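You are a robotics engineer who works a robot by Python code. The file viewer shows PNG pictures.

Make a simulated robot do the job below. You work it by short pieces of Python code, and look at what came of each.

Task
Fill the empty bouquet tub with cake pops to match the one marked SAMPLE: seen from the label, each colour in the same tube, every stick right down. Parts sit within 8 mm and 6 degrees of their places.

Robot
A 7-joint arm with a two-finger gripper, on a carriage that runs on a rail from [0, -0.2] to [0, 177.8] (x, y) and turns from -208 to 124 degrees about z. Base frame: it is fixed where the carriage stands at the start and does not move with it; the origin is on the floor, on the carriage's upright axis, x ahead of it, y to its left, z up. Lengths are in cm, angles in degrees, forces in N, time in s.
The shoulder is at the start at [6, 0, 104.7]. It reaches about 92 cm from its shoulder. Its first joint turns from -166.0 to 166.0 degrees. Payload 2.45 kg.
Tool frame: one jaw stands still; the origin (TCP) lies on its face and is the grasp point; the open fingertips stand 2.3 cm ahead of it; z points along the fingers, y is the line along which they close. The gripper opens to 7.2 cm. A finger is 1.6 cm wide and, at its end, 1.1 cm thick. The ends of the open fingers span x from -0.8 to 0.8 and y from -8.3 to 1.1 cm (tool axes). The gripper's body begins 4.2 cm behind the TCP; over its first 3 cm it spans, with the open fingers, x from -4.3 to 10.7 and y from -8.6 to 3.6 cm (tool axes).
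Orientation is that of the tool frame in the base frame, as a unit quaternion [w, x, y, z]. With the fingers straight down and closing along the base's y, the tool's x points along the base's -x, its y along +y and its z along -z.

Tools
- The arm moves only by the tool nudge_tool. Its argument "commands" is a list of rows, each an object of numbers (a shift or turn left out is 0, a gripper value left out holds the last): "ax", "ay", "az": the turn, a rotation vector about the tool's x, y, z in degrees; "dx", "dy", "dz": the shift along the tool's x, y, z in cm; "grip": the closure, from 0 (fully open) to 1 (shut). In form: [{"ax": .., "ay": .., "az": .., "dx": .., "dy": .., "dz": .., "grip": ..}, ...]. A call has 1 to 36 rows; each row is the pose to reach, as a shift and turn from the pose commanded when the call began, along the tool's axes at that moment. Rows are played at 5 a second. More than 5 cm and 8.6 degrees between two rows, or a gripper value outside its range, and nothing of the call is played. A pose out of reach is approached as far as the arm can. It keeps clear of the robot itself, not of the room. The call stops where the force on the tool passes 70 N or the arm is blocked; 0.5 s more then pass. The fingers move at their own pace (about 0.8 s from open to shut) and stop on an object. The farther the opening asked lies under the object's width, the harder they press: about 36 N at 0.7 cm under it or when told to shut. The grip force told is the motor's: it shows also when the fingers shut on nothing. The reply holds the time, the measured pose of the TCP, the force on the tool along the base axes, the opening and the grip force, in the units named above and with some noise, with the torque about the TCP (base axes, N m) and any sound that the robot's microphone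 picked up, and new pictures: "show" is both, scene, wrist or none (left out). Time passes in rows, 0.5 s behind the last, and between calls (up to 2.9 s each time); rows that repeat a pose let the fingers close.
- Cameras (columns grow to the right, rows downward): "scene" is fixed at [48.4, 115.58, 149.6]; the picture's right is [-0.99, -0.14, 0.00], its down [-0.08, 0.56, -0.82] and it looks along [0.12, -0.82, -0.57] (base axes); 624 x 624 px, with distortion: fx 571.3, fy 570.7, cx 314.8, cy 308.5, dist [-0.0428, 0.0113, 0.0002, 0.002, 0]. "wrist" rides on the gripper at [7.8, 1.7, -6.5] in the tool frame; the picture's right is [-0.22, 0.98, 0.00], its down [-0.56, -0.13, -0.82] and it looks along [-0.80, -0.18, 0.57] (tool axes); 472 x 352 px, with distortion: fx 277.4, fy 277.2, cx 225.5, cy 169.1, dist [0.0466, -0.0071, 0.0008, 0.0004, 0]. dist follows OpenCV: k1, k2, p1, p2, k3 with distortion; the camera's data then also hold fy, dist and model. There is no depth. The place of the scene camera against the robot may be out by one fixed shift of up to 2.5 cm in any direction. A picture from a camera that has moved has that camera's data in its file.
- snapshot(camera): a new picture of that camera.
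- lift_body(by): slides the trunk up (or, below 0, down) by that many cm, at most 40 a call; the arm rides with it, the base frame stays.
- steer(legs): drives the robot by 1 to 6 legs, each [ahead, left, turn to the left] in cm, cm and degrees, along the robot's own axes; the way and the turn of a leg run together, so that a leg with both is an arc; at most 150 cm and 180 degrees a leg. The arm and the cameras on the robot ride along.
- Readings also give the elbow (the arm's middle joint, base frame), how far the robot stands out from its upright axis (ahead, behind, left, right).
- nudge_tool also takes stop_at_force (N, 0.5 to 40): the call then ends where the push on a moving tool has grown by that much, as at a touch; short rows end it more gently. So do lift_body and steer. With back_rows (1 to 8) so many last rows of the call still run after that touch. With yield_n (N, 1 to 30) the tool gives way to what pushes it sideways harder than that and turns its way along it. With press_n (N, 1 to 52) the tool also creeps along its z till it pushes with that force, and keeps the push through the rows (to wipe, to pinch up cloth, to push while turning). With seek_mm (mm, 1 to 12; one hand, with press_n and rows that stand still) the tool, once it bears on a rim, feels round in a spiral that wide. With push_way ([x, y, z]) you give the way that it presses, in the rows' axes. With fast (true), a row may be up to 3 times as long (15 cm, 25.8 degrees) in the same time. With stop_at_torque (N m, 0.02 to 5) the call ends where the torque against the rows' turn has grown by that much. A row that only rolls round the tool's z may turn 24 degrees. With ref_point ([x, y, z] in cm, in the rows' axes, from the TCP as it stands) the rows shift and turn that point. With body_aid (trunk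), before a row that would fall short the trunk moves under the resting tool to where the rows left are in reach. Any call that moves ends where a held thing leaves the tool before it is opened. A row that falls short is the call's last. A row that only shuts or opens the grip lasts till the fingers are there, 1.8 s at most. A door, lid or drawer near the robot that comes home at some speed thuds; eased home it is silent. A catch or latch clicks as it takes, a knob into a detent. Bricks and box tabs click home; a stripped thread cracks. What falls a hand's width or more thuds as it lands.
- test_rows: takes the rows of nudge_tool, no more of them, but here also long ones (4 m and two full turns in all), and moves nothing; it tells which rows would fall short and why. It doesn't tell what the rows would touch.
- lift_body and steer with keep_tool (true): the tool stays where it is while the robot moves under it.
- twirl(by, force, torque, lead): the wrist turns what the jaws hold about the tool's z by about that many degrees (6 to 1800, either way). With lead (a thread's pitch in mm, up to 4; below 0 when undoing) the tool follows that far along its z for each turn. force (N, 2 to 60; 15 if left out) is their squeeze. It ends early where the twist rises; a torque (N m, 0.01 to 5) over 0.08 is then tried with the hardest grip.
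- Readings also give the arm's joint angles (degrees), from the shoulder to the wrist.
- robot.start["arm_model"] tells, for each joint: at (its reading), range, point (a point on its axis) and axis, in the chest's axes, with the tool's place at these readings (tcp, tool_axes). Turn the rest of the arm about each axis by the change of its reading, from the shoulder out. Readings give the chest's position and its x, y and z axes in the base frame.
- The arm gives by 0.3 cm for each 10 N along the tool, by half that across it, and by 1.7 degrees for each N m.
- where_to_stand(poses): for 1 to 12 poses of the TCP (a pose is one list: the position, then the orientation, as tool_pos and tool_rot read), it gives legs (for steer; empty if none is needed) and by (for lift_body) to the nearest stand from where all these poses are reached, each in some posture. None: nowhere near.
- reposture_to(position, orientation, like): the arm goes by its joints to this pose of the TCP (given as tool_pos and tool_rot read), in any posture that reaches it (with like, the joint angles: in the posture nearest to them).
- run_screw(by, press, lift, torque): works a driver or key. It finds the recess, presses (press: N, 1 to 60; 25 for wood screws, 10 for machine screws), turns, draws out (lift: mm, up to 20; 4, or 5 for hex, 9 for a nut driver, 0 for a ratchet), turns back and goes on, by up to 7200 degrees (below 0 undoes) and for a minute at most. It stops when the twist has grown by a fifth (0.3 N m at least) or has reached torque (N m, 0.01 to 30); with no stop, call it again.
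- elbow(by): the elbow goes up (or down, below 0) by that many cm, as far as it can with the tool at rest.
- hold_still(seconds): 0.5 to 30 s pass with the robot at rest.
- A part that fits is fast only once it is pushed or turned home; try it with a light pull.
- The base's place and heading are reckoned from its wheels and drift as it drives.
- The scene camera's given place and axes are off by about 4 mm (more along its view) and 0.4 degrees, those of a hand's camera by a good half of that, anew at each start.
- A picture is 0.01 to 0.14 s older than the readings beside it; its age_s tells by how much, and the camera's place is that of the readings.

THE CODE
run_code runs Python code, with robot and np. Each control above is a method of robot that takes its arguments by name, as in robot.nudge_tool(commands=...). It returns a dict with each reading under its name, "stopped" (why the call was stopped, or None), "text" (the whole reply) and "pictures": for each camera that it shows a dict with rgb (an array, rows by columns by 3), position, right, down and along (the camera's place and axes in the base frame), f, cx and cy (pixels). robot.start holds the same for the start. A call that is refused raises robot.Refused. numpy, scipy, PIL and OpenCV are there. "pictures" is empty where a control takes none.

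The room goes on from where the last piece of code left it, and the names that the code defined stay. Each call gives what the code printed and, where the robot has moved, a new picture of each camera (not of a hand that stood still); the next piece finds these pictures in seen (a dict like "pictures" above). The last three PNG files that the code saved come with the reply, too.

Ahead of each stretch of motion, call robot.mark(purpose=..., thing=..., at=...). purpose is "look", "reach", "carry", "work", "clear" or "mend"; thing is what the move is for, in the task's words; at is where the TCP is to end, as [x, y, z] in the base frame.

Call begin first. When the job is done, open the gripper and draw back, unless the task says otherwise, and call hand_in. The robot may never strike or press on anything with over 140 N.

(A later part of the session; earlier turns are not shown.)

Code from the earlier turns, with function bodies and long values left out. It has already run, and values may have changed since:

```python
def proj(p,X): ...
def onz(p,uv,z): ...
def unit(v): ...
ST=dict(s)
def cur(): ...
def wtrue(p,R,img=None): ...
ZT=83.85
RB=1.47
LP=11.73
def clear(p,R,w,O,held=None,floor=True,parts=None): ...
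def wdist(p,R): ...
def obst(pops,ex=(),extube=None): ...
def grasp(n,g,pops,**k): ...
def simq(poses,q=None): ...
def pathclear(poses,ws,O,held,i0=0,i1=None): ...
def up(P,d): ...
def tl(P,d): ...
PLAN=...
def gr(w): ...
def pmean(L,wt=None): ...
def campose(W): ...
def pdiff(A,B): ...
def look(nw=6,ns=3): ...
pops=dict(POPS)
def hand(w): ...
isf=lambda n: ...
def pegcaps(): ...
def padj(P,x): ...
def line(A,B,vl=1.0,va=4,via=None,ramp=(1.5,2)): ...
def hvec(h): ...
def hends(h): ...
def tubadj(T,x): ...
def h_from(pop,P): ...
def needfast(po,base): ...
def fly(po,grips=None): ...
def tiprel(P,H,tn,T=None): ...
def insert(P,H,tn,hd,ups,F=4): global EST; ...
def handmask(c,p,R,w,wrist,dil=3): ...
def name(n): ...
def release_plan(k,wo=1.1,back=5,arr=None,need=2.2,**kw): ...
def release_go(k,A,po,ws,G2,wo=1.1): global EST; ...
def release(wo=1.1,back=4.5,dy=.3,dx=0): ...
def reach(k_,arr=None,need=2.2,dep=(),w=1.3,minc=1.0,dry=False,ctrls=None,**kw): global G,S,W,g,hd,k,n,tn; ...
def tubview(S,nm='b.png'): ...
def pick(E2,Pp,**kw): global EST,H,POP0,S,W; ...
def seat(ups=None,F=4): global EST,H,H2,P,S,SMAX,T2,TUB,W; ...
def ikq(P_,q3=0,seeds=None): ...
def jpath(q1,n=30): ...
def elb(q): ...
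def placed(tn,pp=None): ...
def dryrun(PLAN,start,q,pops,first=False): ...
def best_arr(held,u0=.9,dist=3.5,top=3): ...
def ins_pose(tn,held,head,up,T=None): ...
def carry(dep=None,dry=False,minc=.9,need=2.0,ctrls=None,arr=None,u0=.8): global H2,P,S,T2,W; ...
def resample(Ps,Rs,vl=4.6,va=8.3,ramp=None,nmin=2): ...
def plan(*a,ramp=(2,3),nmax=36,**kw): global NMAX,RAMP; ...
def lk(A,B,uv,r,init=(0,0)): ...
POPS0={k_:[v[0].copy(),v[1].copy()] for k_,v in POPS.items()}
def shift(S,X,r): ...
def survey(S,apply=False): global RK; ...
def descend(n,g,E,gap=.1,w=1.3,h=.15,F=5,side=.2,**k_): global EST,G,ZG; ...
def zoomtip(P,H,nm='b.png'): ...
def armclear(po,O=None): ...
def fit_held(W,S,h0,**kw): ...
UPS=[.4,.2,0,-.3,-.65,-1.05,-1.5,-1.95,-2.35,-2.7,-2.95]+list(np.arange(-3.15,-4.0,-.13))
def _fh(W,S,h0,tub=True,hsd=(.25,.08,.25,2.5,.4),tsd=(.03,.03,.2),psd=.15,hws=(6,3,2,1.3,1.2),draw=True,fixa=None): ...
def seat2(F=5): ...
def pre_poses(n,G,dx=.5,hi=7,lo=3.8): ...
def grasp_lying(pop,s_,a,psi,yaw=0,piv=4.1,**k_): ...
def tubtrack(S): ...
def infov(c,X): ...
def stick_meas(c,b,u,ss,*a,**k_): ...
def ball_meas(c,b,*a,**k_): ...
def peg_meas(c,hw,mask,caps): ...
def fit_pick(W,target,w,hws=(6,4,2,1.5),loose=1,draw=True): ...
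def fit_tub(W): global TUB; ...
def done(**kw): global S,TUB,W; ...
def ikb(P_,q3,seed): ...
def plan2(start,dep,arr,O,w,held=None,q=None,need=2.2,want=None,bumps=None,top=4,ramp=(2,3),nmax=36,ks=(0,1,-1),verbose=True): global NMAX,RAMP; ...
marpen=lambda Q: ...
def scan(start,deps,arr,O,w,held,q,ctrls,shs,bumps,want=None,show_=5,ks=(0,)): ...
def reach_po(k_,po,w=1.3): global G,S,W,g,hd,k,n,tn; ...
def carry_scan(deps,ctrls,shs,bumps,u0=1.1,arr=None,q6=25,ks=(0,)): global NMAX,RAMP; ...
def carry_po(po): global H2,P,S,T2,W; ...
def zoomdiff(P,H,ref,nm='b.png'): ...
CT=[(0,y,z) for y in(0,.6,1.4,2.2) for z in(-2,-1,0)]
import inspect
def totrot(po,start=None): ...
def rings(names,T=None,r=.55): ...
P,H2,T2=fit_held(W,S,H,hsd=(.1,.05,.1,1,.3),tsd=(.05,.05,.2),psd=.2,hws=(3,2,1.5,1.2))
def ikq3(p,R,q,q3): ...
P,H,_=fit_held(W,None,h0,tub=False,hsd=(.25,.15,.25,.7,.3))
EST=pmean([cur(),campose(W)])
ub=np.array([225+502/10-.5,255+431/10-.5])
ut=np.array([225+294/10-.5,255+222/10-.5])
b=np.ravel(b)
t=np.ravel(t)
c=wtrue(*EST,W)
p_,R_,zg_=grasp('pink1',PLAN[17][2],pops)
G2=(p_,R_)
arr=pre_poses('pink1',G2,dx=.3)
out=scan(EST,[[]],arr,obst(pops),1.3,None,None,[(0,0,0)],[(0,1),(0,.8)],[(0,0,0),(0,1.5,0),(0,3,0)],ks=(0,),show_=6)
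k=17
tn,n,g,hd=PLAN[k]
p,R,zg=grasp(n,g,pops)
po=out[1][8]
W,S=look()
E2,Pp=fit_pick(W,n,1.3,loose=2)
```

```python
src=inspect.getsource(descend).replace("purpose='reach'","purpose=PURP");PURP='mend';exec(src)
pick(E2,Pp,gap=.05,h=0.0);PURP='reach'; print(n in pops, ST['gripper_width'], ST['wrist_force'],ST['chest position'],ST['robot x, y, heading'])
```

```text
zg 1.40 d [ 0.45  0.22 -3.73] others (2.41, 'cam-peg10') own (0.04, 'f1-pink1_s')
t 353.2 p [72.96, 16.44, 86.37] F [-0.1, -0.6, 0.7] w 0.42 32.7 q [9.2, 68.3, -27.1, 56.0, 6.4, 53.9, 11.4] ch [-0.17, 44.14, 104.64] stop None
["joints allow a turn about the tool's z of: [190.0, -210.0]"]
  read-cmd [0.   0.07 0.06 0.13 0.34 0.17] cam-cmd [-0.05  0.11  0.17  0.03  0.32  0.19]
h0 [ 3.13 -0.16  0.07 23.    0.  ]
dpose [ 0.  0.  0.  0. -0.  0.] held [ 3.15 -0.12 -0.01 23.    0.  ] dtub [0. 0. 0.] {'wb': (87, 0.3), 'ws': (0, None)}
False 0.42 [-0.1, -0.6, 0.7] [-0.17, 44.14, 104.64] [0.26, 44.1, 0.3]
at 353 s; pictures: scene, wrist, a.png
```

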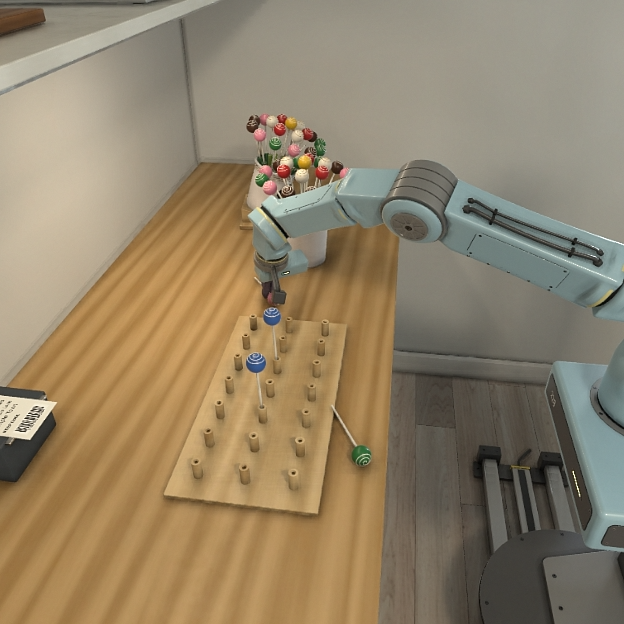

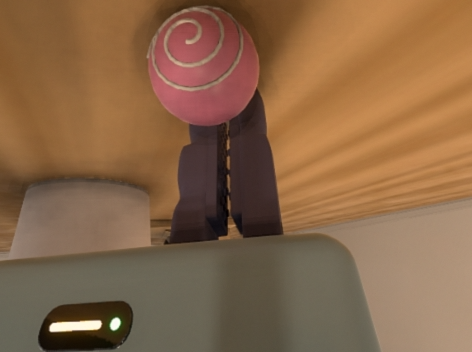

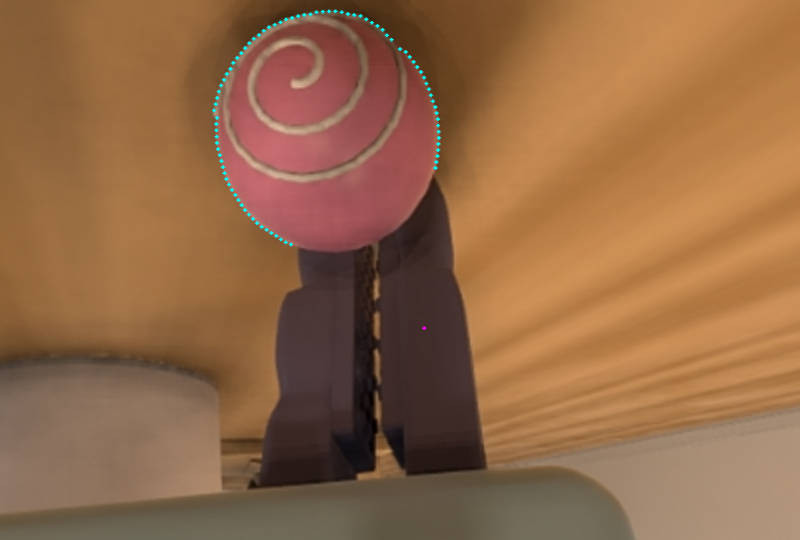

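```python
pre,out=carry_scan([[[-1,2,4]],[[-2,3,6]]],[(0,1,0),(0,1.8,0),(0,1.8,-1),(0,2.6,0)],[(0,1),(.1,1)],[(-4,6,6),(-6,5,5),(-5,7,8)],ks=(0,))
for o in out: po=pre+o[8];Q,e=simq(po);print(totrot(po),Q[:,5].min().round(),armclear(po),pathclear(po[1:],[.42]*len(po[1:]),obst(pops),hends(H),0,-4),[clear(*P_,.42,obst(pops),hends(H),floor=False)[0] for P_ in po[::2]])
```

```text
arr [-0.4   0.47  0.79] [(2.23, 'held-tub'), (2.82, 'held-@o110'), (2.77, 'held-@o110'), (2.73, 'held-@o110')] end (1.81, 'f0-@i155')
20.1 [1, (0, 1.8, -1), (0, 1), (-6, 5, 5), 41, 8, array([ 48.,  45.,   0., 101., 105.,  78., -16.])] 20 (2.75, 'held-@o110', 16)
20.2 [1, (0, 1.8, -1), (0, 1), (-4, 6, 6), 42, 8, array([ 47.,  45.,  -1., 101., 105.,  78., -16.])] 20 (2.43, 'held-@o110', 15)
20.4 [1, (0, 1.8, -1), (0, 1), (-5, 7, 8), 41, 8, array([ 46.,  45.,  -3., 101., 105.,  80., -15.])] 20 (2.49, 'held-@o110', 16)
20.5 [1, (0, 1.8, 0), (0, 1), (-5, 7, 8), 41, 8, array([ 50.,  45.,   4., 101., 105.,  76., -17.])] 20 (2.06, 'held-@o110', 15)
20.6 [1, (0, 1, 0), (0, 1), (-5, 7, 8), 39, 8, array([ 51.,  45.,   5., 101., 105.,  75., -17.])] 20 (2.3, 'held-@o110', 15)
20.7 [1, (0, 1.8, 0), (0, 1), (-4, 6, 6), 42, 8, array([ 52.,  45.,   6., 101., 105.,  74., -17.])] 20 (1.99, 'held-@o110', 15)
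(135, np.float64(8.1), 41, np.float64(3.6)) 54.0 (5.7, '@o80') (3.0, 'f0-floor', 0) [3.35, 5.1, 5.69, 5.0, 5.64, 5.8, 5.52, 4.9, 3.79, 2.83, 1.38]
(135, np.float64(8.1), 42, np.float64(3.6)) 54.0 (5.7, '@o80') (2.52, 'held-@o110', 16) [3.35, 5.1, 5.8, 5.4, 6.23, 5.33, 4.45, 3.73, 2.85, 2.46, 1.38]
(135, np.float64(8.1), 45, np.float64(3.9)) 54.0 (5.7, '@o80') (2.65, 'held-@o110', 16) [3.35, 5.11, 6.11, 6.26, 6.5, 5.51, 5.0, 4.11, 3.06, 2.49, 1.38]
(137, np.float64(8.2), 45, np.float64(3.8)) 53.0 (5.7, '@o80') (2.07, 'held-@o110', 16) [3.35, 5.12, 5.82, 5.7, 6.76, 6.69, 5.49, 3.94, 2.36, 2.19, 1.39]
(133, np.float64(8.3), 47, np.float64(4.6)) 42.0 (5.7, '@o80') (2.37, 'held-@o110', 16) [3.35, 5.14, 6.9, 6.37, 5.88, 5.07, 4.7, 3.9, 2.7, 2.34, 1.39]
(137, np.float64(8.2), 42, np.float64(3.5)) 53.0 (5.7, '@o80') (1.99, 'held-@o110', 16) [3.35, 5.12, 5.55, 4.92, 5.38, 6.03, 5.1, 3.46, 2.25, 2.16, 1.39]
at 353 s; pictures: none, as the robot has not moved
```

```python
carry_po(pre+out[0][8]); zoomtip(P,H2); tubtrack(S)
```

```text
t 358.0 p [59.39, 4.91, 105.59] F [-0.1, 0.7, 0.2] w 0.42 33.3 q [46.5, 44.7, -1.9, 101.6, 105.3, 79.3, -16.3] ch [0.04, 44.07, 104.61] stop None
["joints allow a turn about the tool's z of: [190.0, -160.0]"]
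  read-cmd [-0.06 -0.08  0.17 -0.32 -0.16 -0.35] cam-cmd [-0.01 -0.07 -0.14 -0.44 -0.03 -0.33]
dpose [-0.05  0.02 -0.08 -0.07  0.08 -0.11] held [ 3.12 -0.15  0.07 23.01  0.  ] dtub [ 0.   -0.    0.03] {'wb': (88, 0.32), 'ws': (0, None), 'wt': (270, 0.13), 'sb': (25, 0.14), 'ss': (26, 0.04)}
up 1.00 side(tool) [-0.02  0.04 -0.04] angle 0.4
tub [-0.11  0.28] 0.02009010873734951 [67.69 -1.21 99.21]
at 358 s; pictures: scene, wrist, a.png, b.png
```

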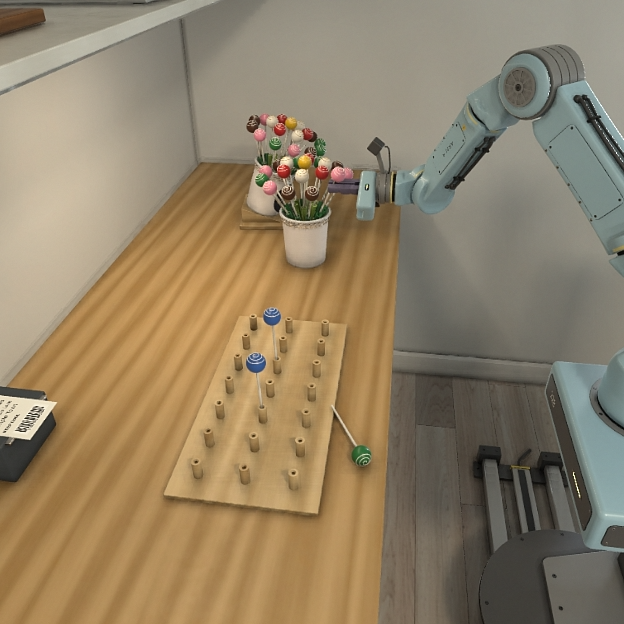

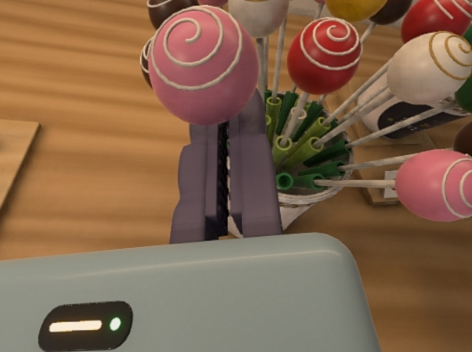

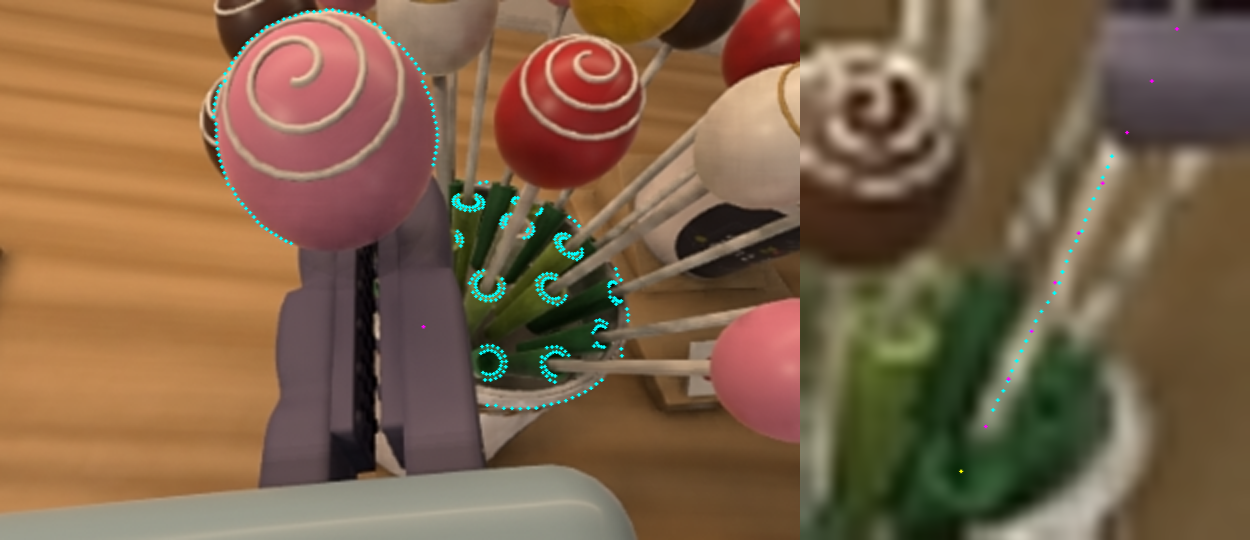

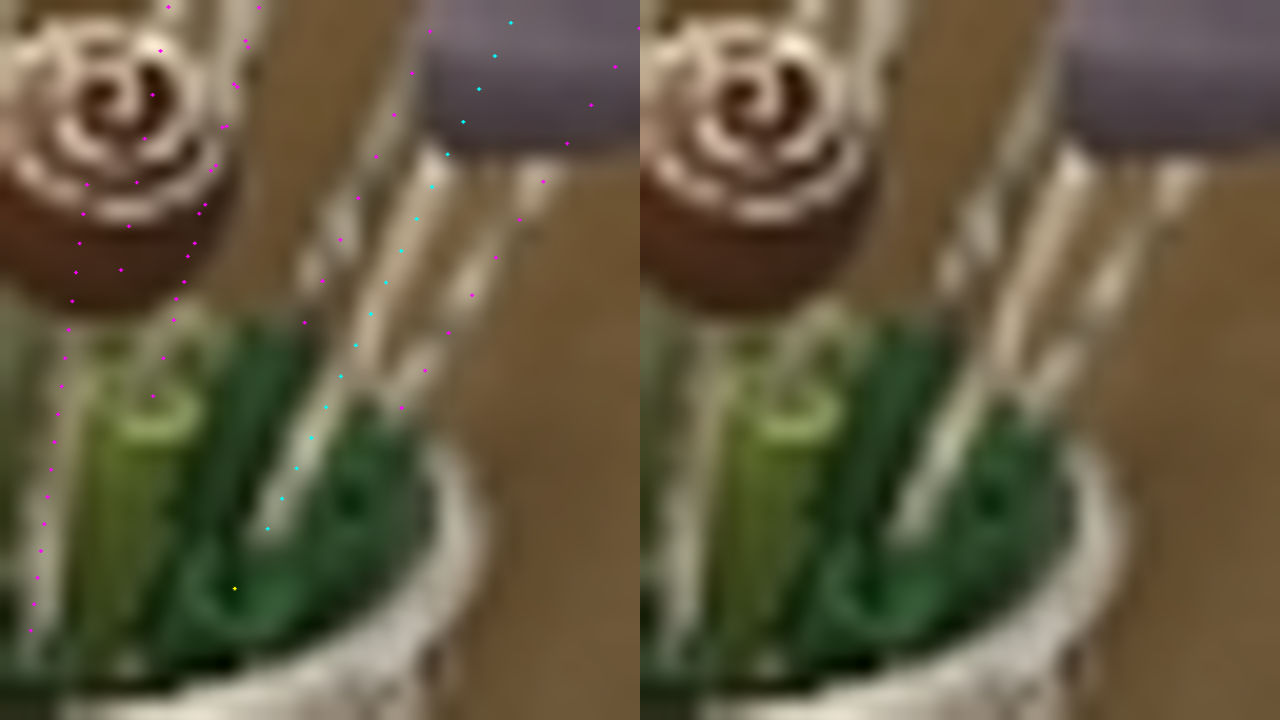

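```python
seat(ups=[.8,.6]+UPS,F=5)
```

```text
up 1.00 side(tool) [-0.02  0.04 -0.04] angle 0.4
clear (1.49, 'm0-@o110')
t 362.0 p [60.97, 3.56, 101.65] F [-0.8, -0.7, 0.0] w 0.42 33.2 q [46.4, 50.6, -1.7, 96.7, 105.4, 80.0, -17.2] ch [0.02, 44.09, 104.61] stop stopped in row 17: the force on the tool changed by as much as was asked; the commanded pose now lies on the row's line, as far along as the tool got
["joints allow a turn about the tool's z of: [190.0, -160.0]", "stopped in row 17: the force on the tool changed by as much as was asked; the commanded pose now lies on the row's line, as far along as the tool got"]
  read-cmd [-0.2   0.23  0.59 -0.02 -0.32 -0.33] cam-cmd [-0.2   0.19  0.54 -0.25 -0.15 -0.22]
up -3.29 side(tool) [0.02 0.04 0.05] angle 0.3
dpose [-0.01  0.06 -0.03 -0.04  0.1   0.02] held [ 3.14 -0.16  0.03 23.06  0.  ] dtub [ 0.   -0.   -0.03] {'wb': (88, 0.3), 'ws': (0, None), 'wt': (276, 0.12), 'sb': (23, 0.22), 'ss': (9, 0.03)}
up -3.26 side(tool) [-0.   -0.03 -0.  ] angle 0.3
at 362 s; pictures: scene, wrist, a.png
```

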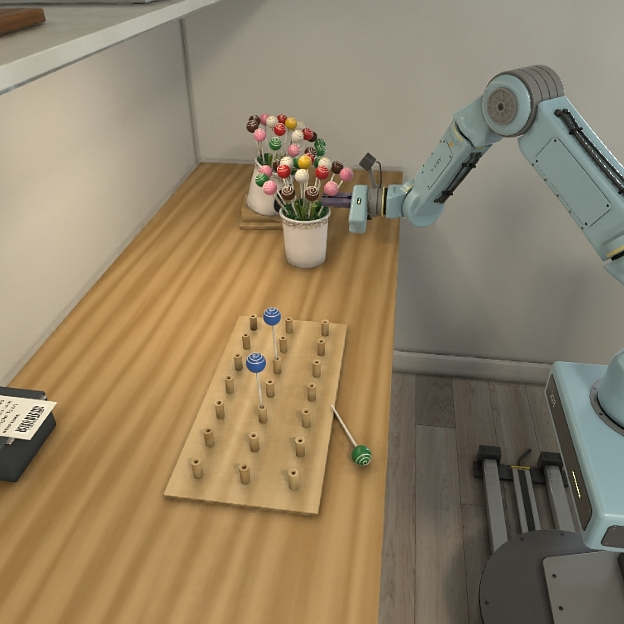

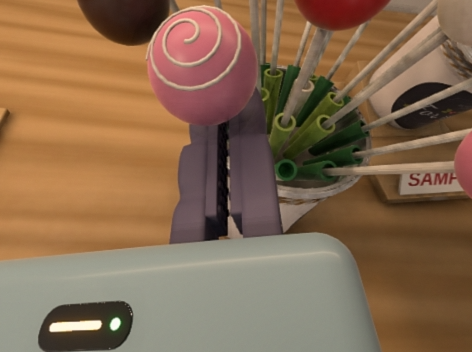

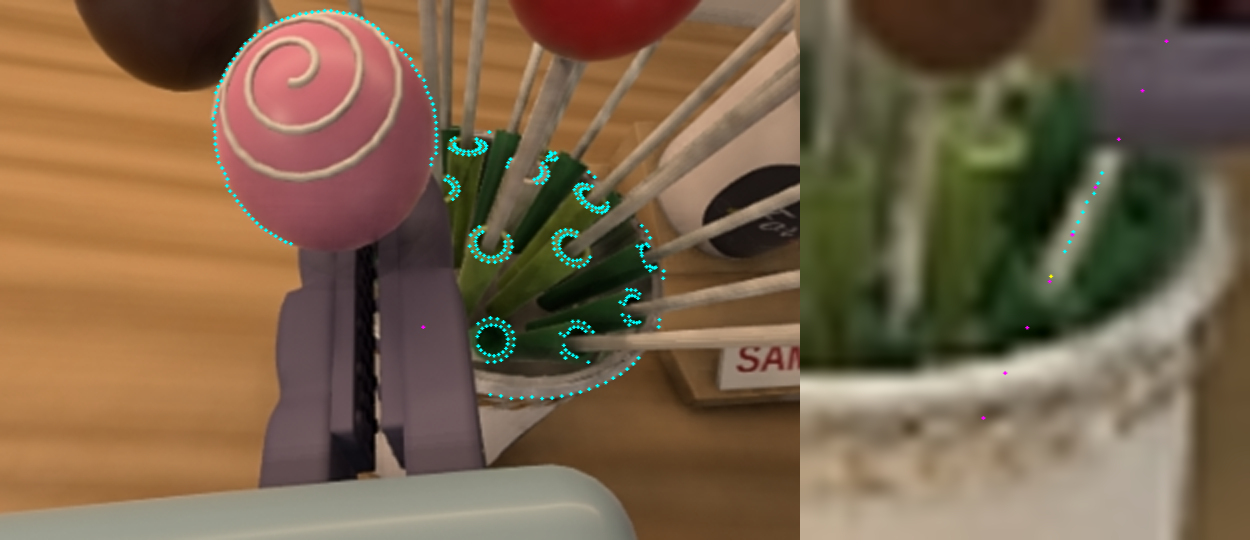

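```python
done(dx=0); print(ST['wrist_force'], pops['green2'])
for gg in [(3.4,20,0),(3.4,15,0),(3.4,25,0)]:
    p_,R_,zg_=grasp('green2',gg,pops,h=0);G2=(p_,R_);held=hends(h_from(pops['green2'],G2))
    print(gg,'zg %.2f'%zg_,p_,clear(*G2,1.3,obst(pops,['green2']),floor=False),[clear(*P_,1.3,obst(pops)) for P_ in pre_poses('green2',G2,dx=.3)],'ins',[clear(*ins_pose('o170',held,h_,-3.4),1.1,obst(pops)) for h_ in(0,-6,-12)],round(wdist(p_,R_),1))
p_,R_,zg_=grasp('green2',PLAN[18][2],pops);G2=(p_,R_)
arr=pre_poses('green2',G2,dx=.3)
out=scan(EST,[[up(EST,[-3,2.5,.5])]],arr,obst(pops),1.3,None,None,CT,[(0,1)],[(-2,0,4),(-3,0,7)],want=lambda Q:max(0,18-Q[:,5].min())*.3,ks=(0,-1,1),show_=6)
for o in out: Q,e=simq(o[8]);print(totrot(o[8]),Q[:,5].min().round(),armclear(o[8]),pathclear(o[8][2:],[1.3]*len(o[8][2:]),obst(pops),None,0,-3))
```

```text
release clear (1.87, 'm0-@o110_s')
t 363.7 p [56.57, 3.47, 101.84] F [0.8, -0.6, 0.2] w 1.09 0.1 q [50.0, 48.0, -2.0, 102.9, 101.1, 84.8, -20.5] ch [0.03, 44.08, 104.61] stop None
["joints allow a turn about the tool's z of: [190.0, -150.0]"]
  read-cmd [ 0.11  0.11 -0.01  0.57 -0.06  0.15] cam-cmd [ 0.11 -0.01  0.08  0.4   0.    0.06]
rack 7 [ 0.02 -0.08] 0.42
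blue1 [ 0.24 -0.16] 0.05; blue2 [ 0.16 -0.16] 0.04; green2 [0. 0.] 0.02
tub (array([-0.1 ,  0.28]), 0.018867148086428642) sample (array([-0.07,  0.43]), 0.2579195499420166)
tub [-0.1   0.28] 0.018867148086428642 [67.7  -1.21 99.21]
fit_tub [ 0.02  0.01 -0.08  0.02  0.09  0.   -0.   -0.    0.11] 308 0.13 [67.7  -1.21 99.21] -2.19
[0.8, -0.6, 0.2] [array([49.83, 58.15, 85.28]), array([55.49, 47.89, 84.88])]
(3.4, 20, 0) zg 1.40 [51.7  55.8  86.49] (5.45, 'f1-peg04') [(3.82, 'f0-green2'), (1.25, 'f0-green2')] ins [(1.34, 'm0-@o140_s'), (1.31, 'm0-@o140_s'), (1.3, 'm1-@o140_s')] 46.1
(3.4, 15, 0) zg 1.40 [51.75 55.7  86.53] (5.45, 'f1-peg04') [(4.12, 'f0-green2'), (1.5, 'f0-green2')] ins [(1.32, 'm0-@o140_s'), (1.31, 'm0-@o140_s'), (1.27, 'm1-@o140_s')] 46.4
(3.4, 25, 0) zg 1.40 [51.64 55.9  86.45] (5.43, 'f0-peg04') [(3.53, 'f0-green2'), (0.99, 'f0-green2')] ins [(1.37, 'm0-@o140_s'), (1.32, 'm0-@o140_s'), (1.33, 'm0-@o140_s')] 45.9
23.4 [1, (0, 1.4, -2), (0, 1), (-3, 0, 7), 19, 12, array([-47.,  42., -32., 115.,  -1.,  29.,  70.])] 20 (1.98, 'f0-@o140', 0)
23.4 [1, (0, 0.6, -2), (0, 1), (-3, 0, 7), 18, 14, array([-47.,  42., -32., 115.,  -0.,  29.,  70.])] 20 (1.99, 'f0-@o140', 0)
23.5 [1, (0, 2.2, -2), (0, 1), (-3, 0, 7), 19, 13, array([-48.,  42., -33., 115.,   2.,  29.,  68.])] 20 (1.99, 'f0-@o140', 0)
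24.0 [1, (0, 1.4, -2), (0, 1), (-2, 0, 4), 19, 13, array([-51.,  44., -39., 115.,  10.,  30.,  59.])] 20 (1.98, 'f0-@o140', 0)
24.0 [1, (0, 2.2, -2), (0, 1), (-2, 0, 4), 19, 14, array([-51.,  44., -39., 115.,  10.,  30.,  59.])] 20 (1.99, 'f0-@o140', 0)
24.2 [1, (0, 2.2, -1), (0, 1), (-3, 0, 7), 17, 16, array([-50.,  44., -38., 115.,   9.,  30.,  61.])] 20 (1.99, 'f0-@o140', 0)
(134, np.float64(8.0), 62, np.float64(4.2)) 21.0 (15.0, '@o200') (5.12, 'f0-@o140', 0)
(135, np.float64(8.1), 62, np.float64(4.3)) 18.0 (15.0, '@o200') (5.19, 'f0-@o140', 0)
(136, np.float64(8.1), 62, np.float64(4.4)) 22.0 (15.0, '@o200') (5.05, 'f0-@o140', 0)
(134, np.float64(8.0), 60, np.float64(4.0)) 19.0 (15.0, '@o200') (5.0, 'f0-@o140', 0)
(136, np.float64(8.1), 60, np.float64(4.3)) 21.0 (15.0, '@o200') (4.94, 'f0-@o140', 0)
(136, np.float64(8.1), 62, np.float64(4.2)) 19.0 (15.0, '@o200') (5.28, 'f0-@o140', 0)
at 364 s; pictures: scene, wrist
```

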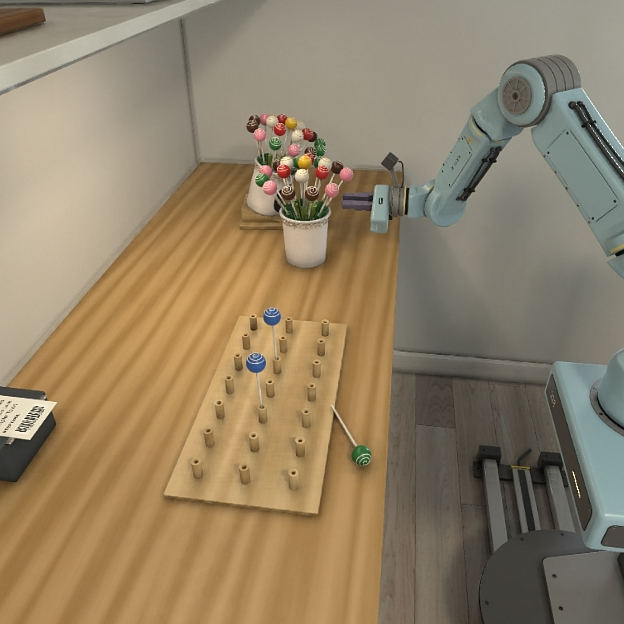

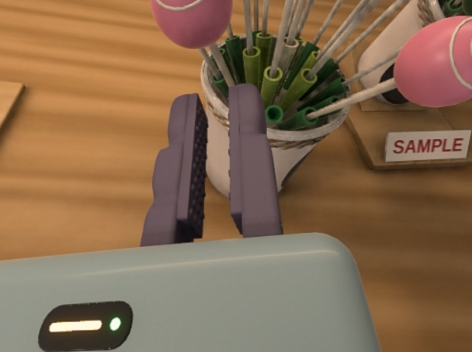

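```python
best={}
for gg in [(3.4,20,15),(3.4,20,-15),(3.4,20,22)]:
    p_,R_,zg_=grasp('green2',gg,pops,h=0);G2=(p_,R_);print(gg,'zg %.2f'%zg_,R_[:,2],clear(*G2,1.3,obst(pops,['green2']),floor=False),clear(*G2,1.3,obst(pops,['green2']),parts=lambda s:s[0] not in 'fm' or s=='motor'))
    arr=pre_poses('green2',G2,dx=.3)
    best[gg]=out=scan(EST,[[up(EST,[-3,2.5,.5])]],arr,obst(pops),1.3,None,None,[(0,.6,-2),(0,1.4,-2),(0,2.2,-2),(0,1.4,-1),(0,2.2,-1),(0,2.2,0)],[(0,1)],[(-2,0,4),(0,0,7)],want=lambda Q:max(0,30-Q[:,5].min())*.3,ks=(0,),show_=2)
    for o in out: Q,e=simq(o[8]);print(totrot(o[8]),Q[:,5].min().round(),armclear(o[8]),pathclear(o[8][2:],[1.3]*len(o[8][2:]),obst(pops),None,0,-3))
```

```text
(3.4, 20, 15) zg 1.60 [ 0.36 -0.16 -0.92] (5.48, 'f0-peg04') (4.1, 'body-floor')
30.0 [1, (0, 0.6, -2), (0, 1), (0, 0, 7), 16, 13, array([-47.,  38., -32., 127.,  34.,   4.,  52.])] 19 (1.98, 'f0-@o140', 0)
31.0 [1, (0, 1.4, -2), (0, 1), (0, 0, 7), 16, 17, array([-48.,  38., -33., 127.,  41.,   5.,  45.])] 19 (1.97, 'f0-@o140', 0)
(124, np.float64(8.0), 61, np.float64(4.4)) 4.0 (15.0, '@o200') (4.74, 'f0-@o140', 0)
(124, np.float64(7.9), 61, np.float64(4.4)) 5.0 (15.0, '@o200') (4.66, 'f0-@o140', 0)
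(3.4, 20, -15) zg 1.51 [-0.06 -0.39 -0.92] (4.67, 'body-peg05') (4.19, 'cam-floor')
23.9 [1, (0, 2.2, -2), (0, 1), (0, 0, 7), 30, 9, array([-42.,  47., -27., 104., -15.,  53.,  66.])] 21 (2.0, 'f0-@o140', 0)
23.9 [1, (0, 1.4, -2), (0, 1), (0, 0, 7), 29, 9, array([-43.,  47., -28., 104., -14.,  53.,  65.])] 21 (2.0, 'f0-@o140', 0)
(147, np.float64(8.2), 62, np.float64(4.1)) 37.0 (13.7, 'blue2') (4.47, 'f0-@o140', 0)
(146, np.float64(8.2), 62, np.float64(3.9)) 34.0 (13.7, 'blue2') (4.51, 'f0-@o140', 0)
(3.4, 20, 22) zg 1.77 [ 0.46 -0.1  -0.88] (5.56, 'f0-peg04') (3.21, 'body-floor')
35.9 [1, (0, 1.4, -2), (0, 1), (0, 0, 7), 11, 24, array([-52.,  40., -38., 132., 139.,  11., -53.])] 18 (2.0, 'f0-@o140', 0)
38.6 [1, (0, 0.6, -2), (0, 1), (-2, 0, 4), 9, 17, array([-50.,  39., -36., 132., 146.,  10., -60.])] 18 (2.0, 'f0-@o140', 0)
(119, np.float64(8.2), 61, np.float64(4.5)) 8.0 (15.0, '@o200') (4.83, 'f0-@o140', 0)
(120, np.float64(8.1), 59, np.float64(4.5)) 7.0 (15.0, '@o200') (5.35, 'f0-@o140', 0)
at 364 s; pictures: none, as the robot has not moved
```

```python
PLAN[18]=('o170','green2',(3.4,20,-15),0)
reach_po(18,best[(3.4,20,-15)][0][8]); E2,Pp=fit_pick(W,n,1.3)
```

```text
t 368.4 p [51.7, 57.76, 90.1] F [0.2, 0.2, -0.5] w 1.29 0.0 q [-43.1, 46.1, -28.0, 104.3, -14.2, 52.8, 65.1] ch [0.03, 44.09, 104.61] stop None
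["joints allow a turn about the tool's z of: [230.0, -270.0]"]
  read-cmd [-0.36  0.04  0.28  0.11  0.13  0.32] cam-cmd [-0.23  0.04  0.13  0.03  0.16  0.45]
dpose [-0.15  0.05 -0.05 -0.01 -0.03  0.03] pegs 45 0.65
green2 [ 0.08  0.01  0.01  0.05 -0.01 -0.  ] n 40 7 med 0.17 0.05
at 368 s; pictures: scene, wrist, a.png
```

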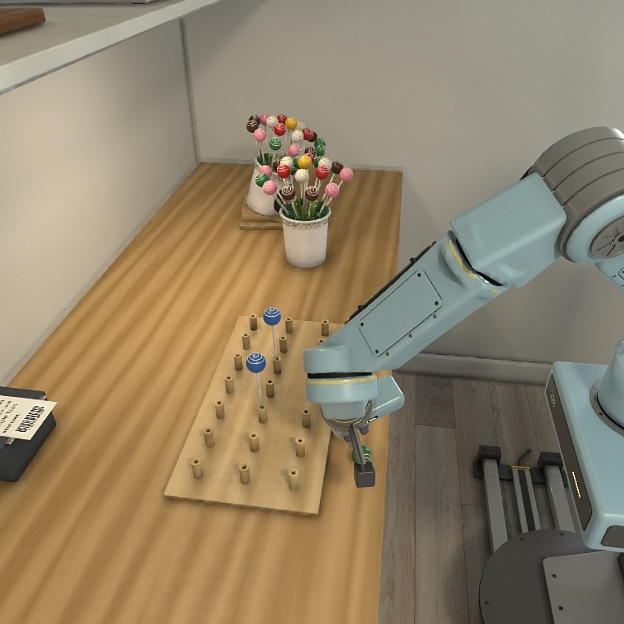

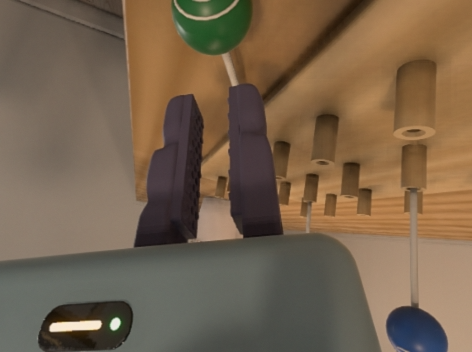

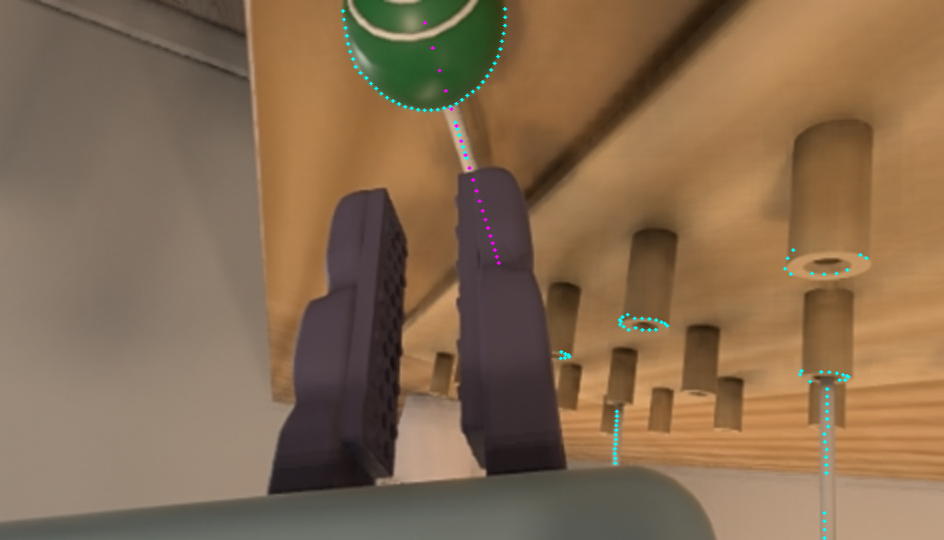

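```python
pick(E2,Pp,gap=.05,h=0.05); print(n in pops, ST['gripper_width'], ST['wrist_force'])
if n not in pops:
    pre,out=carry_scan([[[-.5,-1,4]],[[-1,-2,5]]],[(0,.6,-2),(0,1.4,-2),(0,2.2,-2),(0,1.4,-1),(0,2.2,-1)],[(0,1),(.1,1)],[(-2,0,6),(0,0,8),(-4,0,6)],ks=(0,))
    for o in out: po=pre+o[8];Q,e=simq(po);print(totrot(po),Q[:,5].min().round(),armclear(po),[clear(*P_,.42,obst(pops),hends(H),floor=False)[0] for P_ in po[::2]])
```

```text
zg 1.49 d [ 0.57 -0.1  -3.9 ] others (4.74, 'f2-peg05') own (0.04, 'f1-green2_s')
t 371.2 p [51.99, 55.87, 86.63] F [-0.3, 0.2, 2.8] w 0.4 33.4 q [-40.5, 49.6, -27.1, 105.3, -11.8, 47.1, 65.9] ch [0.02, 44.08, 104.61] stop None
["joints allow a turn about the tool's z of: [210.0, -270.0]"]
  read-cmd [ 0.14 -0.01  0.16  0.15 -0.06  0.  ] cam-cmd [ 0.15 -0.07  0.13 -0.06  0.04  0.09]
h0 [ 3.19 -0.16  0.33 20.    0.  ]
dpose [ 0.  0.  0. -0. -0. -0.] held [ 3.18 -0.12  0.19 20.    0.  ] dtub [0. 0. 0.] {'wb': (79, 0.25), 'ws': (0, None)}
False 0.4 [-0.3, 0.2, 2.8]
arr [-0.65  0.2   0.73] [(2.14, 'm0-@o140'), (2.77, 'm0-@o140'), (2.97, 'held-@o140'), (3.02, 'held-@o140')] end (1.75, 'm0-@o140')
23.1 [1, (0, 0.6, -2), (0, 1), (0, 0, 8), 31, 11, array([53., 51.,  0., 96., 97., 93., -7.])] 23 (1.88, 'held-@o140', 18)
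23.1 [1, (0, 2.2, -1), (0, 1), (0, 0, 8), 30, 10, array([53., 51.,  0., 96., 97., 93., -7.])] 23 (1.31, 'held-@o140', 18)
23.2 [1, (0, 1.4, -1), (0, 1), (0, 0, 8), 29, 9, array([53., 51.,  0., 96., 97., 93., -7.])] 23 (1.47, 'held-@o140', 18)
23.2 [1, (0, 1.4, -2), (0, 1), (-2, 0, 6), 27, 8, array([52., 51., -0., 96., 97., 94., -7.])] 23 (2.2, 'held-@o140', 18)
23.2 [1, (0, 2.2, -1), (0, 1), (-2, 0, 6), 26, 10, array([53., 51.,  1., 96., 97., 93., -7.])] 23 (1.87, 'held-@o140', 18)
23.2 [1, (0, 2.2, -2), (0, 1), (-2, 0, 6), 28, 9, array([52., 51., -1., 96., 97., 94., -7.])] 23 (2.08, 'held-@o140', 18)
(164, np.float64(8.3), 68, np.float64(4.2)) 34.0 (11.1, 'peg06') [2.66, 4.06, 8.98, 11.89, 12.92, 99.0, 99.0, 9.6, 6.42, 3.61, 1.91, 2.78, 0.64]
(159, np.float64(8.0), 68, np.float64(3.7)) 39.0 (11.1, 'peg06') [2.66, 4.0, 7.43, 8.95, 10.73, 13.85, 99.0, 11.95, 7.26, 3.56, 1.31, 2.76, 0.64]
(157, np.float64(8.0), 68, np.float64(3.9)) 35.0 (11.1, 'peg06') [2.66, 3.99, 8.01, 10.51, 12.18, 99.0, 99.0, 10.86, 6.87, 3.59, 1.47, 2.77, 0.64]
(160, np.float64(8.1), 67, np.float64(3.8)) 35.0 (11.1, 'peg06') [2.66, 4.02, 7.92, 10.59, 13.44, 99.0, 15.16, 11.18, 7.75, 4.57, 2.37, 2.81, 0.64]
(159, np.float64(8.1), 67, np.float64(4.0)) 36.0 (11.1, 'peg06') [2.66, 4.03, 7.95, 9.31, 10.63, 99.0, 99.0, 13.15, 8.55, 4.71, 2.03, 2.78, 0.64]
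(159, np.float64(8.1), 67, np.float64(3.9)) 38.0 (11.1, 'peg06') [2.66, 4.01, 7.37, 9.32, 11.31, 99.0, 16.16, 11.52, 7.74, 4.41, 2.23, 2.8, 0.64]
at 371 s; pictures: scene, wrist, a.png
```

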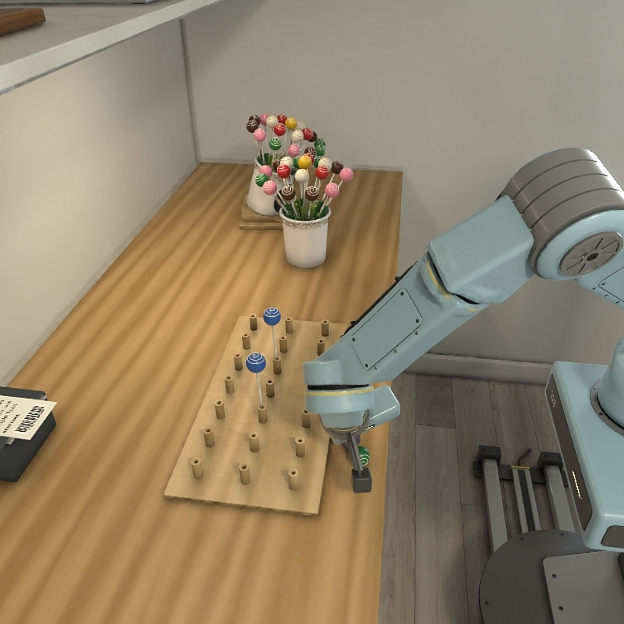

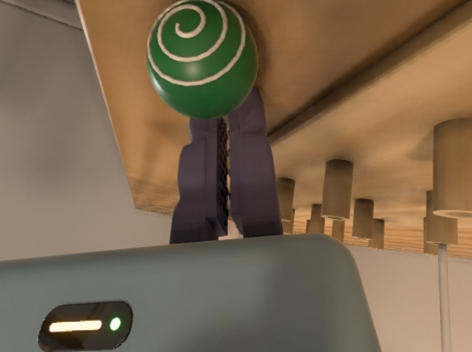

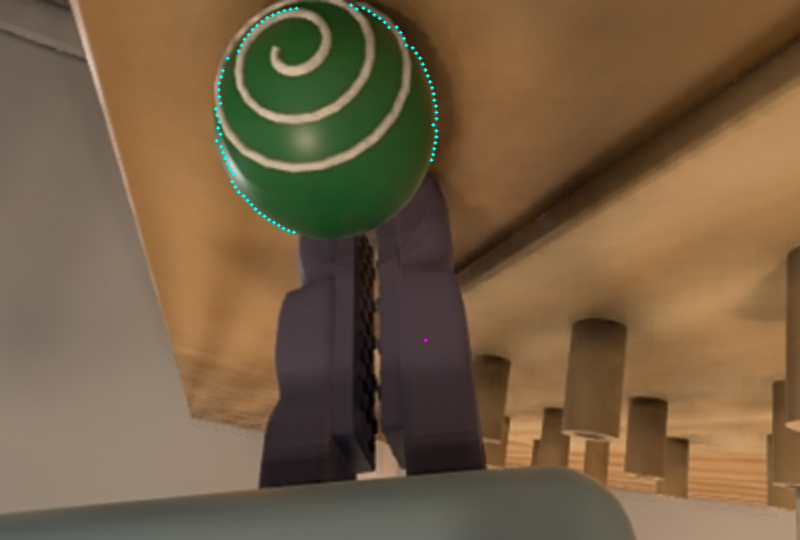

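```python
pre,out=carry_scan([[[-.5,-1,4]],[[-1,-2,5]]],[(0,1.4,-2),(0,2.2,-2),(0,2.2,-1)],[(0,1)],[(-4.5,0,7)],ks=(0,))
out.sort(key=lambda o:(o[-1][0]<2.6,o[0]));o=out[0];po=pre+o[8];Q,e=simq(po);print(o[1:8],o[-1],Q[:,5].min(),totrot(po))
assert o[-1][0]>2.5 and Q[:,5].min()>22
carry_po(po); zoomtip(P,H2)
```

```text
arr [-0.65  0.2   0.73] [(2.14, 'm0-@o140'), (2.77, 'm0-@o140'), (2.97, 'held-@o140'), (3.02, 'held-@o140')] end (1.75, 'm0-@o140')
23.2 [1, (0, 2.2, -1), (0, 1), (-4.5, 0, 7), 23, 11, array([52., 51., -1., 96., 98., 94., -7.])] 23 (2.21, 'held-@o140', 19)
23.5 [1, (0, 2.2, -1), (0, 1), (-4.5, 0, 7), 23, 11, array([50., 51., -4., 96., 98., 96., -7.])] 23 (2.23, 'held-@o140', 19)
23.6 [1, (0, 2.2, -2), (0, 1), (-4.5, 0, 7), 25, 9, array([50., 51., -5., 96., 98., 97., -7.])] 23 (2.39, 'held-@o140', 19)
23.7 [1, (0, 1.4, -2), (0, 1), (-4.5, 0, 7), 24, 8, array([49., 51., -6., 96., 98., 97., -7.])] 23 (2.48, 'held-@o140', 19)
23.8 [1, (0, 2.2, -2), (0, 1), (-4.5, 0, 7), 25, 9, array([48., 51., -7., 96., 98., 98., -7.])] 23 (2.42, 'held-@o140', 19)
23.8 [1, (0, 1.4, -2), (0, 1), (-4.5, 0, 7), 24, 8, array([48., 51., -7., 96., 98., 98., -7.])] 23 (2.51, 'held-@o140', 19)
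[1, (0, 2.2, -1), (0, 1), (-4.5, 0, 7), 23, 11, array([52., 51., -1., 96., 98., 94., -7.])] (2.21, 'held-@o140', 19) 34.64328686239594 (159, np.float64(8.0), 69, np.float64(3.7))
Traceback (most recent call last):
  File "code168", line 3, in <module>
    assert o[-1][0]>2.5 and Q[:,5].min()>22
           ^^^^^^^^^^^^^^^^^^^^^^^^^^^^^^^^
AssertionError
at 371 s; pictures: none, as the robot has not moved
```

```python
o=[o for o in out if o[-1][0]>2.45][0];po=pre+o[8];Q,e=simq(po);print(o[1:8],o[-1],Q[:,5].min(),totrot(po))
assert Q[:,5].min()>22
carry_po(po); zoomtip(P,H2)
```

```text
[1, (0, 1.4, -2), (0, 1), (-4.5, 0, 7), 24, 8, array([49., 51., -6., 96., 98., 97., -7.])] (2.48, 'held-@o140', 19) 35.1096738711201 (160, np.float64(8.1), 69, np.float64(3.9))
t 376.5 p [57.02, 0.44, 105.26] F [-0.2, -0.5, -0.8] w 0.4 33.1 q [49.1, 50.9, -6.2, 95.3, 97.5, 98.1, -6.9] ch [0.04, 44.08, 104.61] stop None
["joints allow a turn about the tool's z of: [180.0, -170.0]"]
  read-cmd [-0.18 -0.18  0.07 -0.08 -0.32  0.1 ] cam-cmd [-0.2  -0.28 -0.01 -0.18 -0.2   0.15]
dpose [-0.07 -0.07 -0.03 -0.01  0.03  0.03] held [ 3.26 -0.15  0.14 20.    0.  ] dtub [ 0.    0.   -0.04] {'wb': (78, 0.24), 'ws': (0, None), 'wt': (122, 0.18), 'sb': (34, 0.08), 'ss': (0, None)}
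up 1.25 side(tool) [-0.07  0.2  -0.18] angle 0.2
at 377 s; pictures: scene, wrist, a.png, b.png
```

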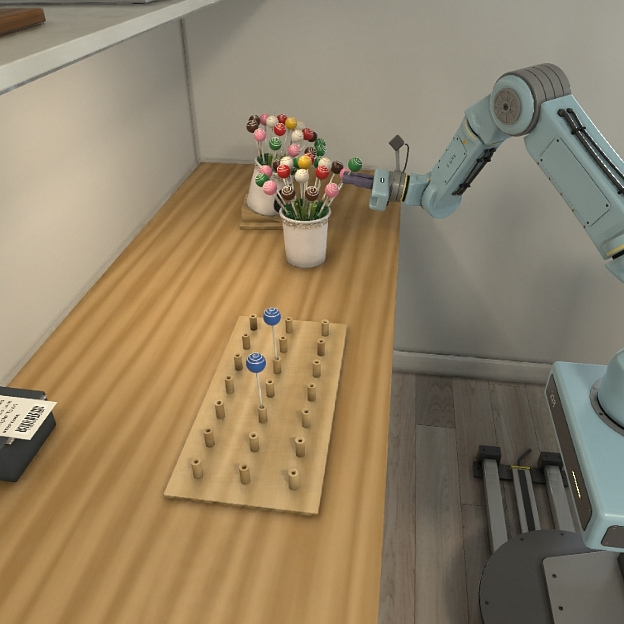

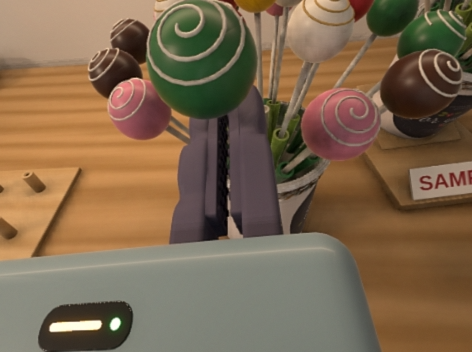

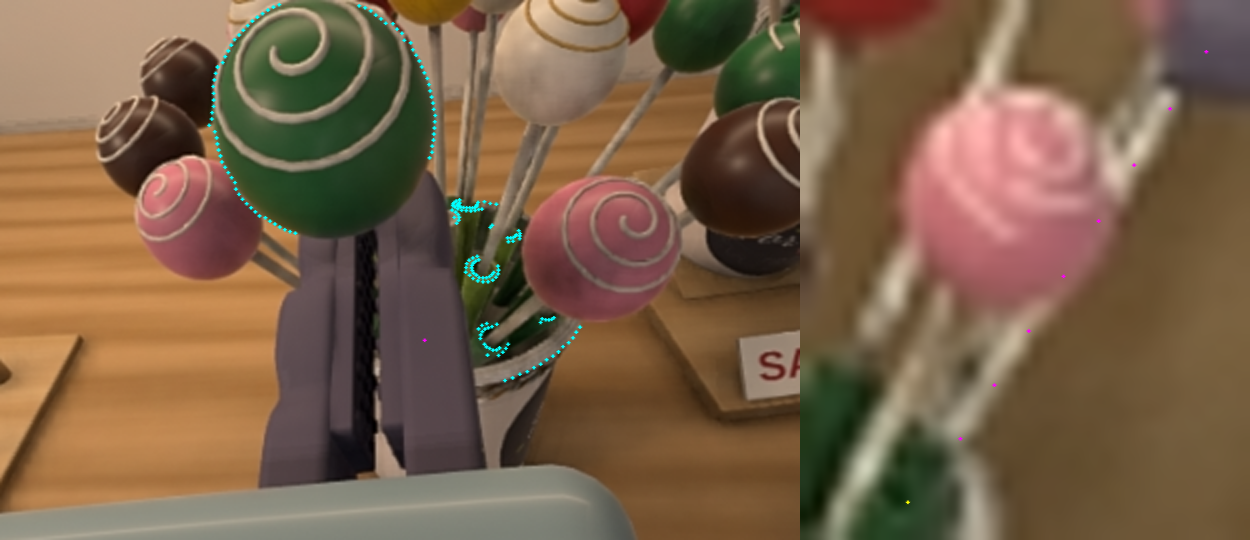

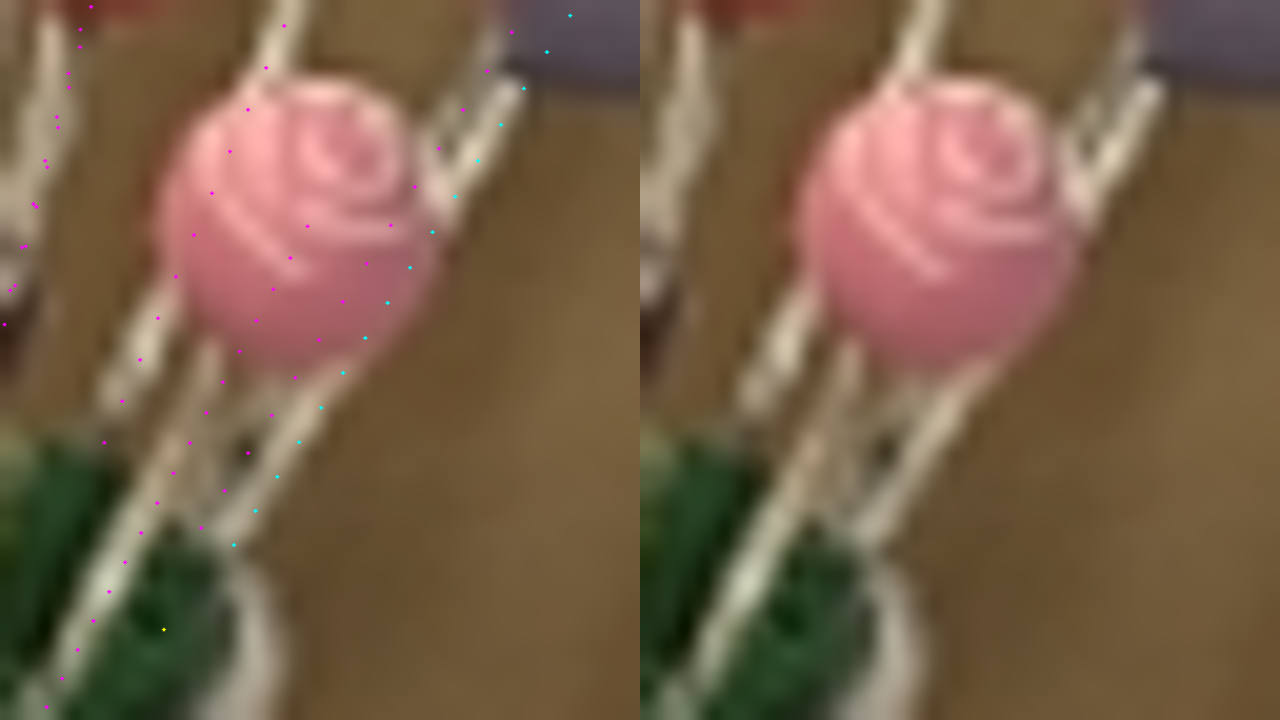

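```python
H2[3]+=.15; seat(ups=[.95,.75,.55]+UPS,F=5)
```

```text
up 1.25 side(tool) [-0.06  0.2  -0.15] angle 0.3
clear (1.51, 'm1-@o140')
t 380.7 p [59.29, 0.32, 101.36] F [-0.8, -2.8, 0.3] w 0.4 33.1 q [47.8, 56.2, -5.5, 91.5, 100.3, 96.9, -8.7] ch [0.03, 44.07, 104.61] stop stopped in row 19: the force on the tool changed by as much as was asked; the commanded pose now lies on the row's line, as far along as the tool got
["joints allow a turn about the tool's z of: [180.0, -170.0]", "stopped in row 19: the force on the tool changed by as much as was asked; the commanded pose now lies on the row's line, as far along as the tool got"]
  read-cmd [-0.35  0.24  0.64 -0.26 -0.02 -0.49] cam-cmd [-0.33  0.14  0.53 -0.42 -0.01 -0.36]
up -3.24 side(tool) [-0.01 -0.04 -0.02] angle 0.5
dpose [-0.03 -0.02 -0.09 -0.03 -0.    0.04] held [ 3.22 -0.16  0.2  20.7   0.01] dtub [ 0.    0.   -0.07] {'wb': (78, 0.37), 'ws': (0, None), 'wt': (118, 0.13), 'sb': (26, 0.13), 'ss': (1, 0.06)}
up -3.37 side(tool) [ 0.02 -0.03  0.07] angle 0.7
at 381 s; pictures: scene, wrist, a.png
```

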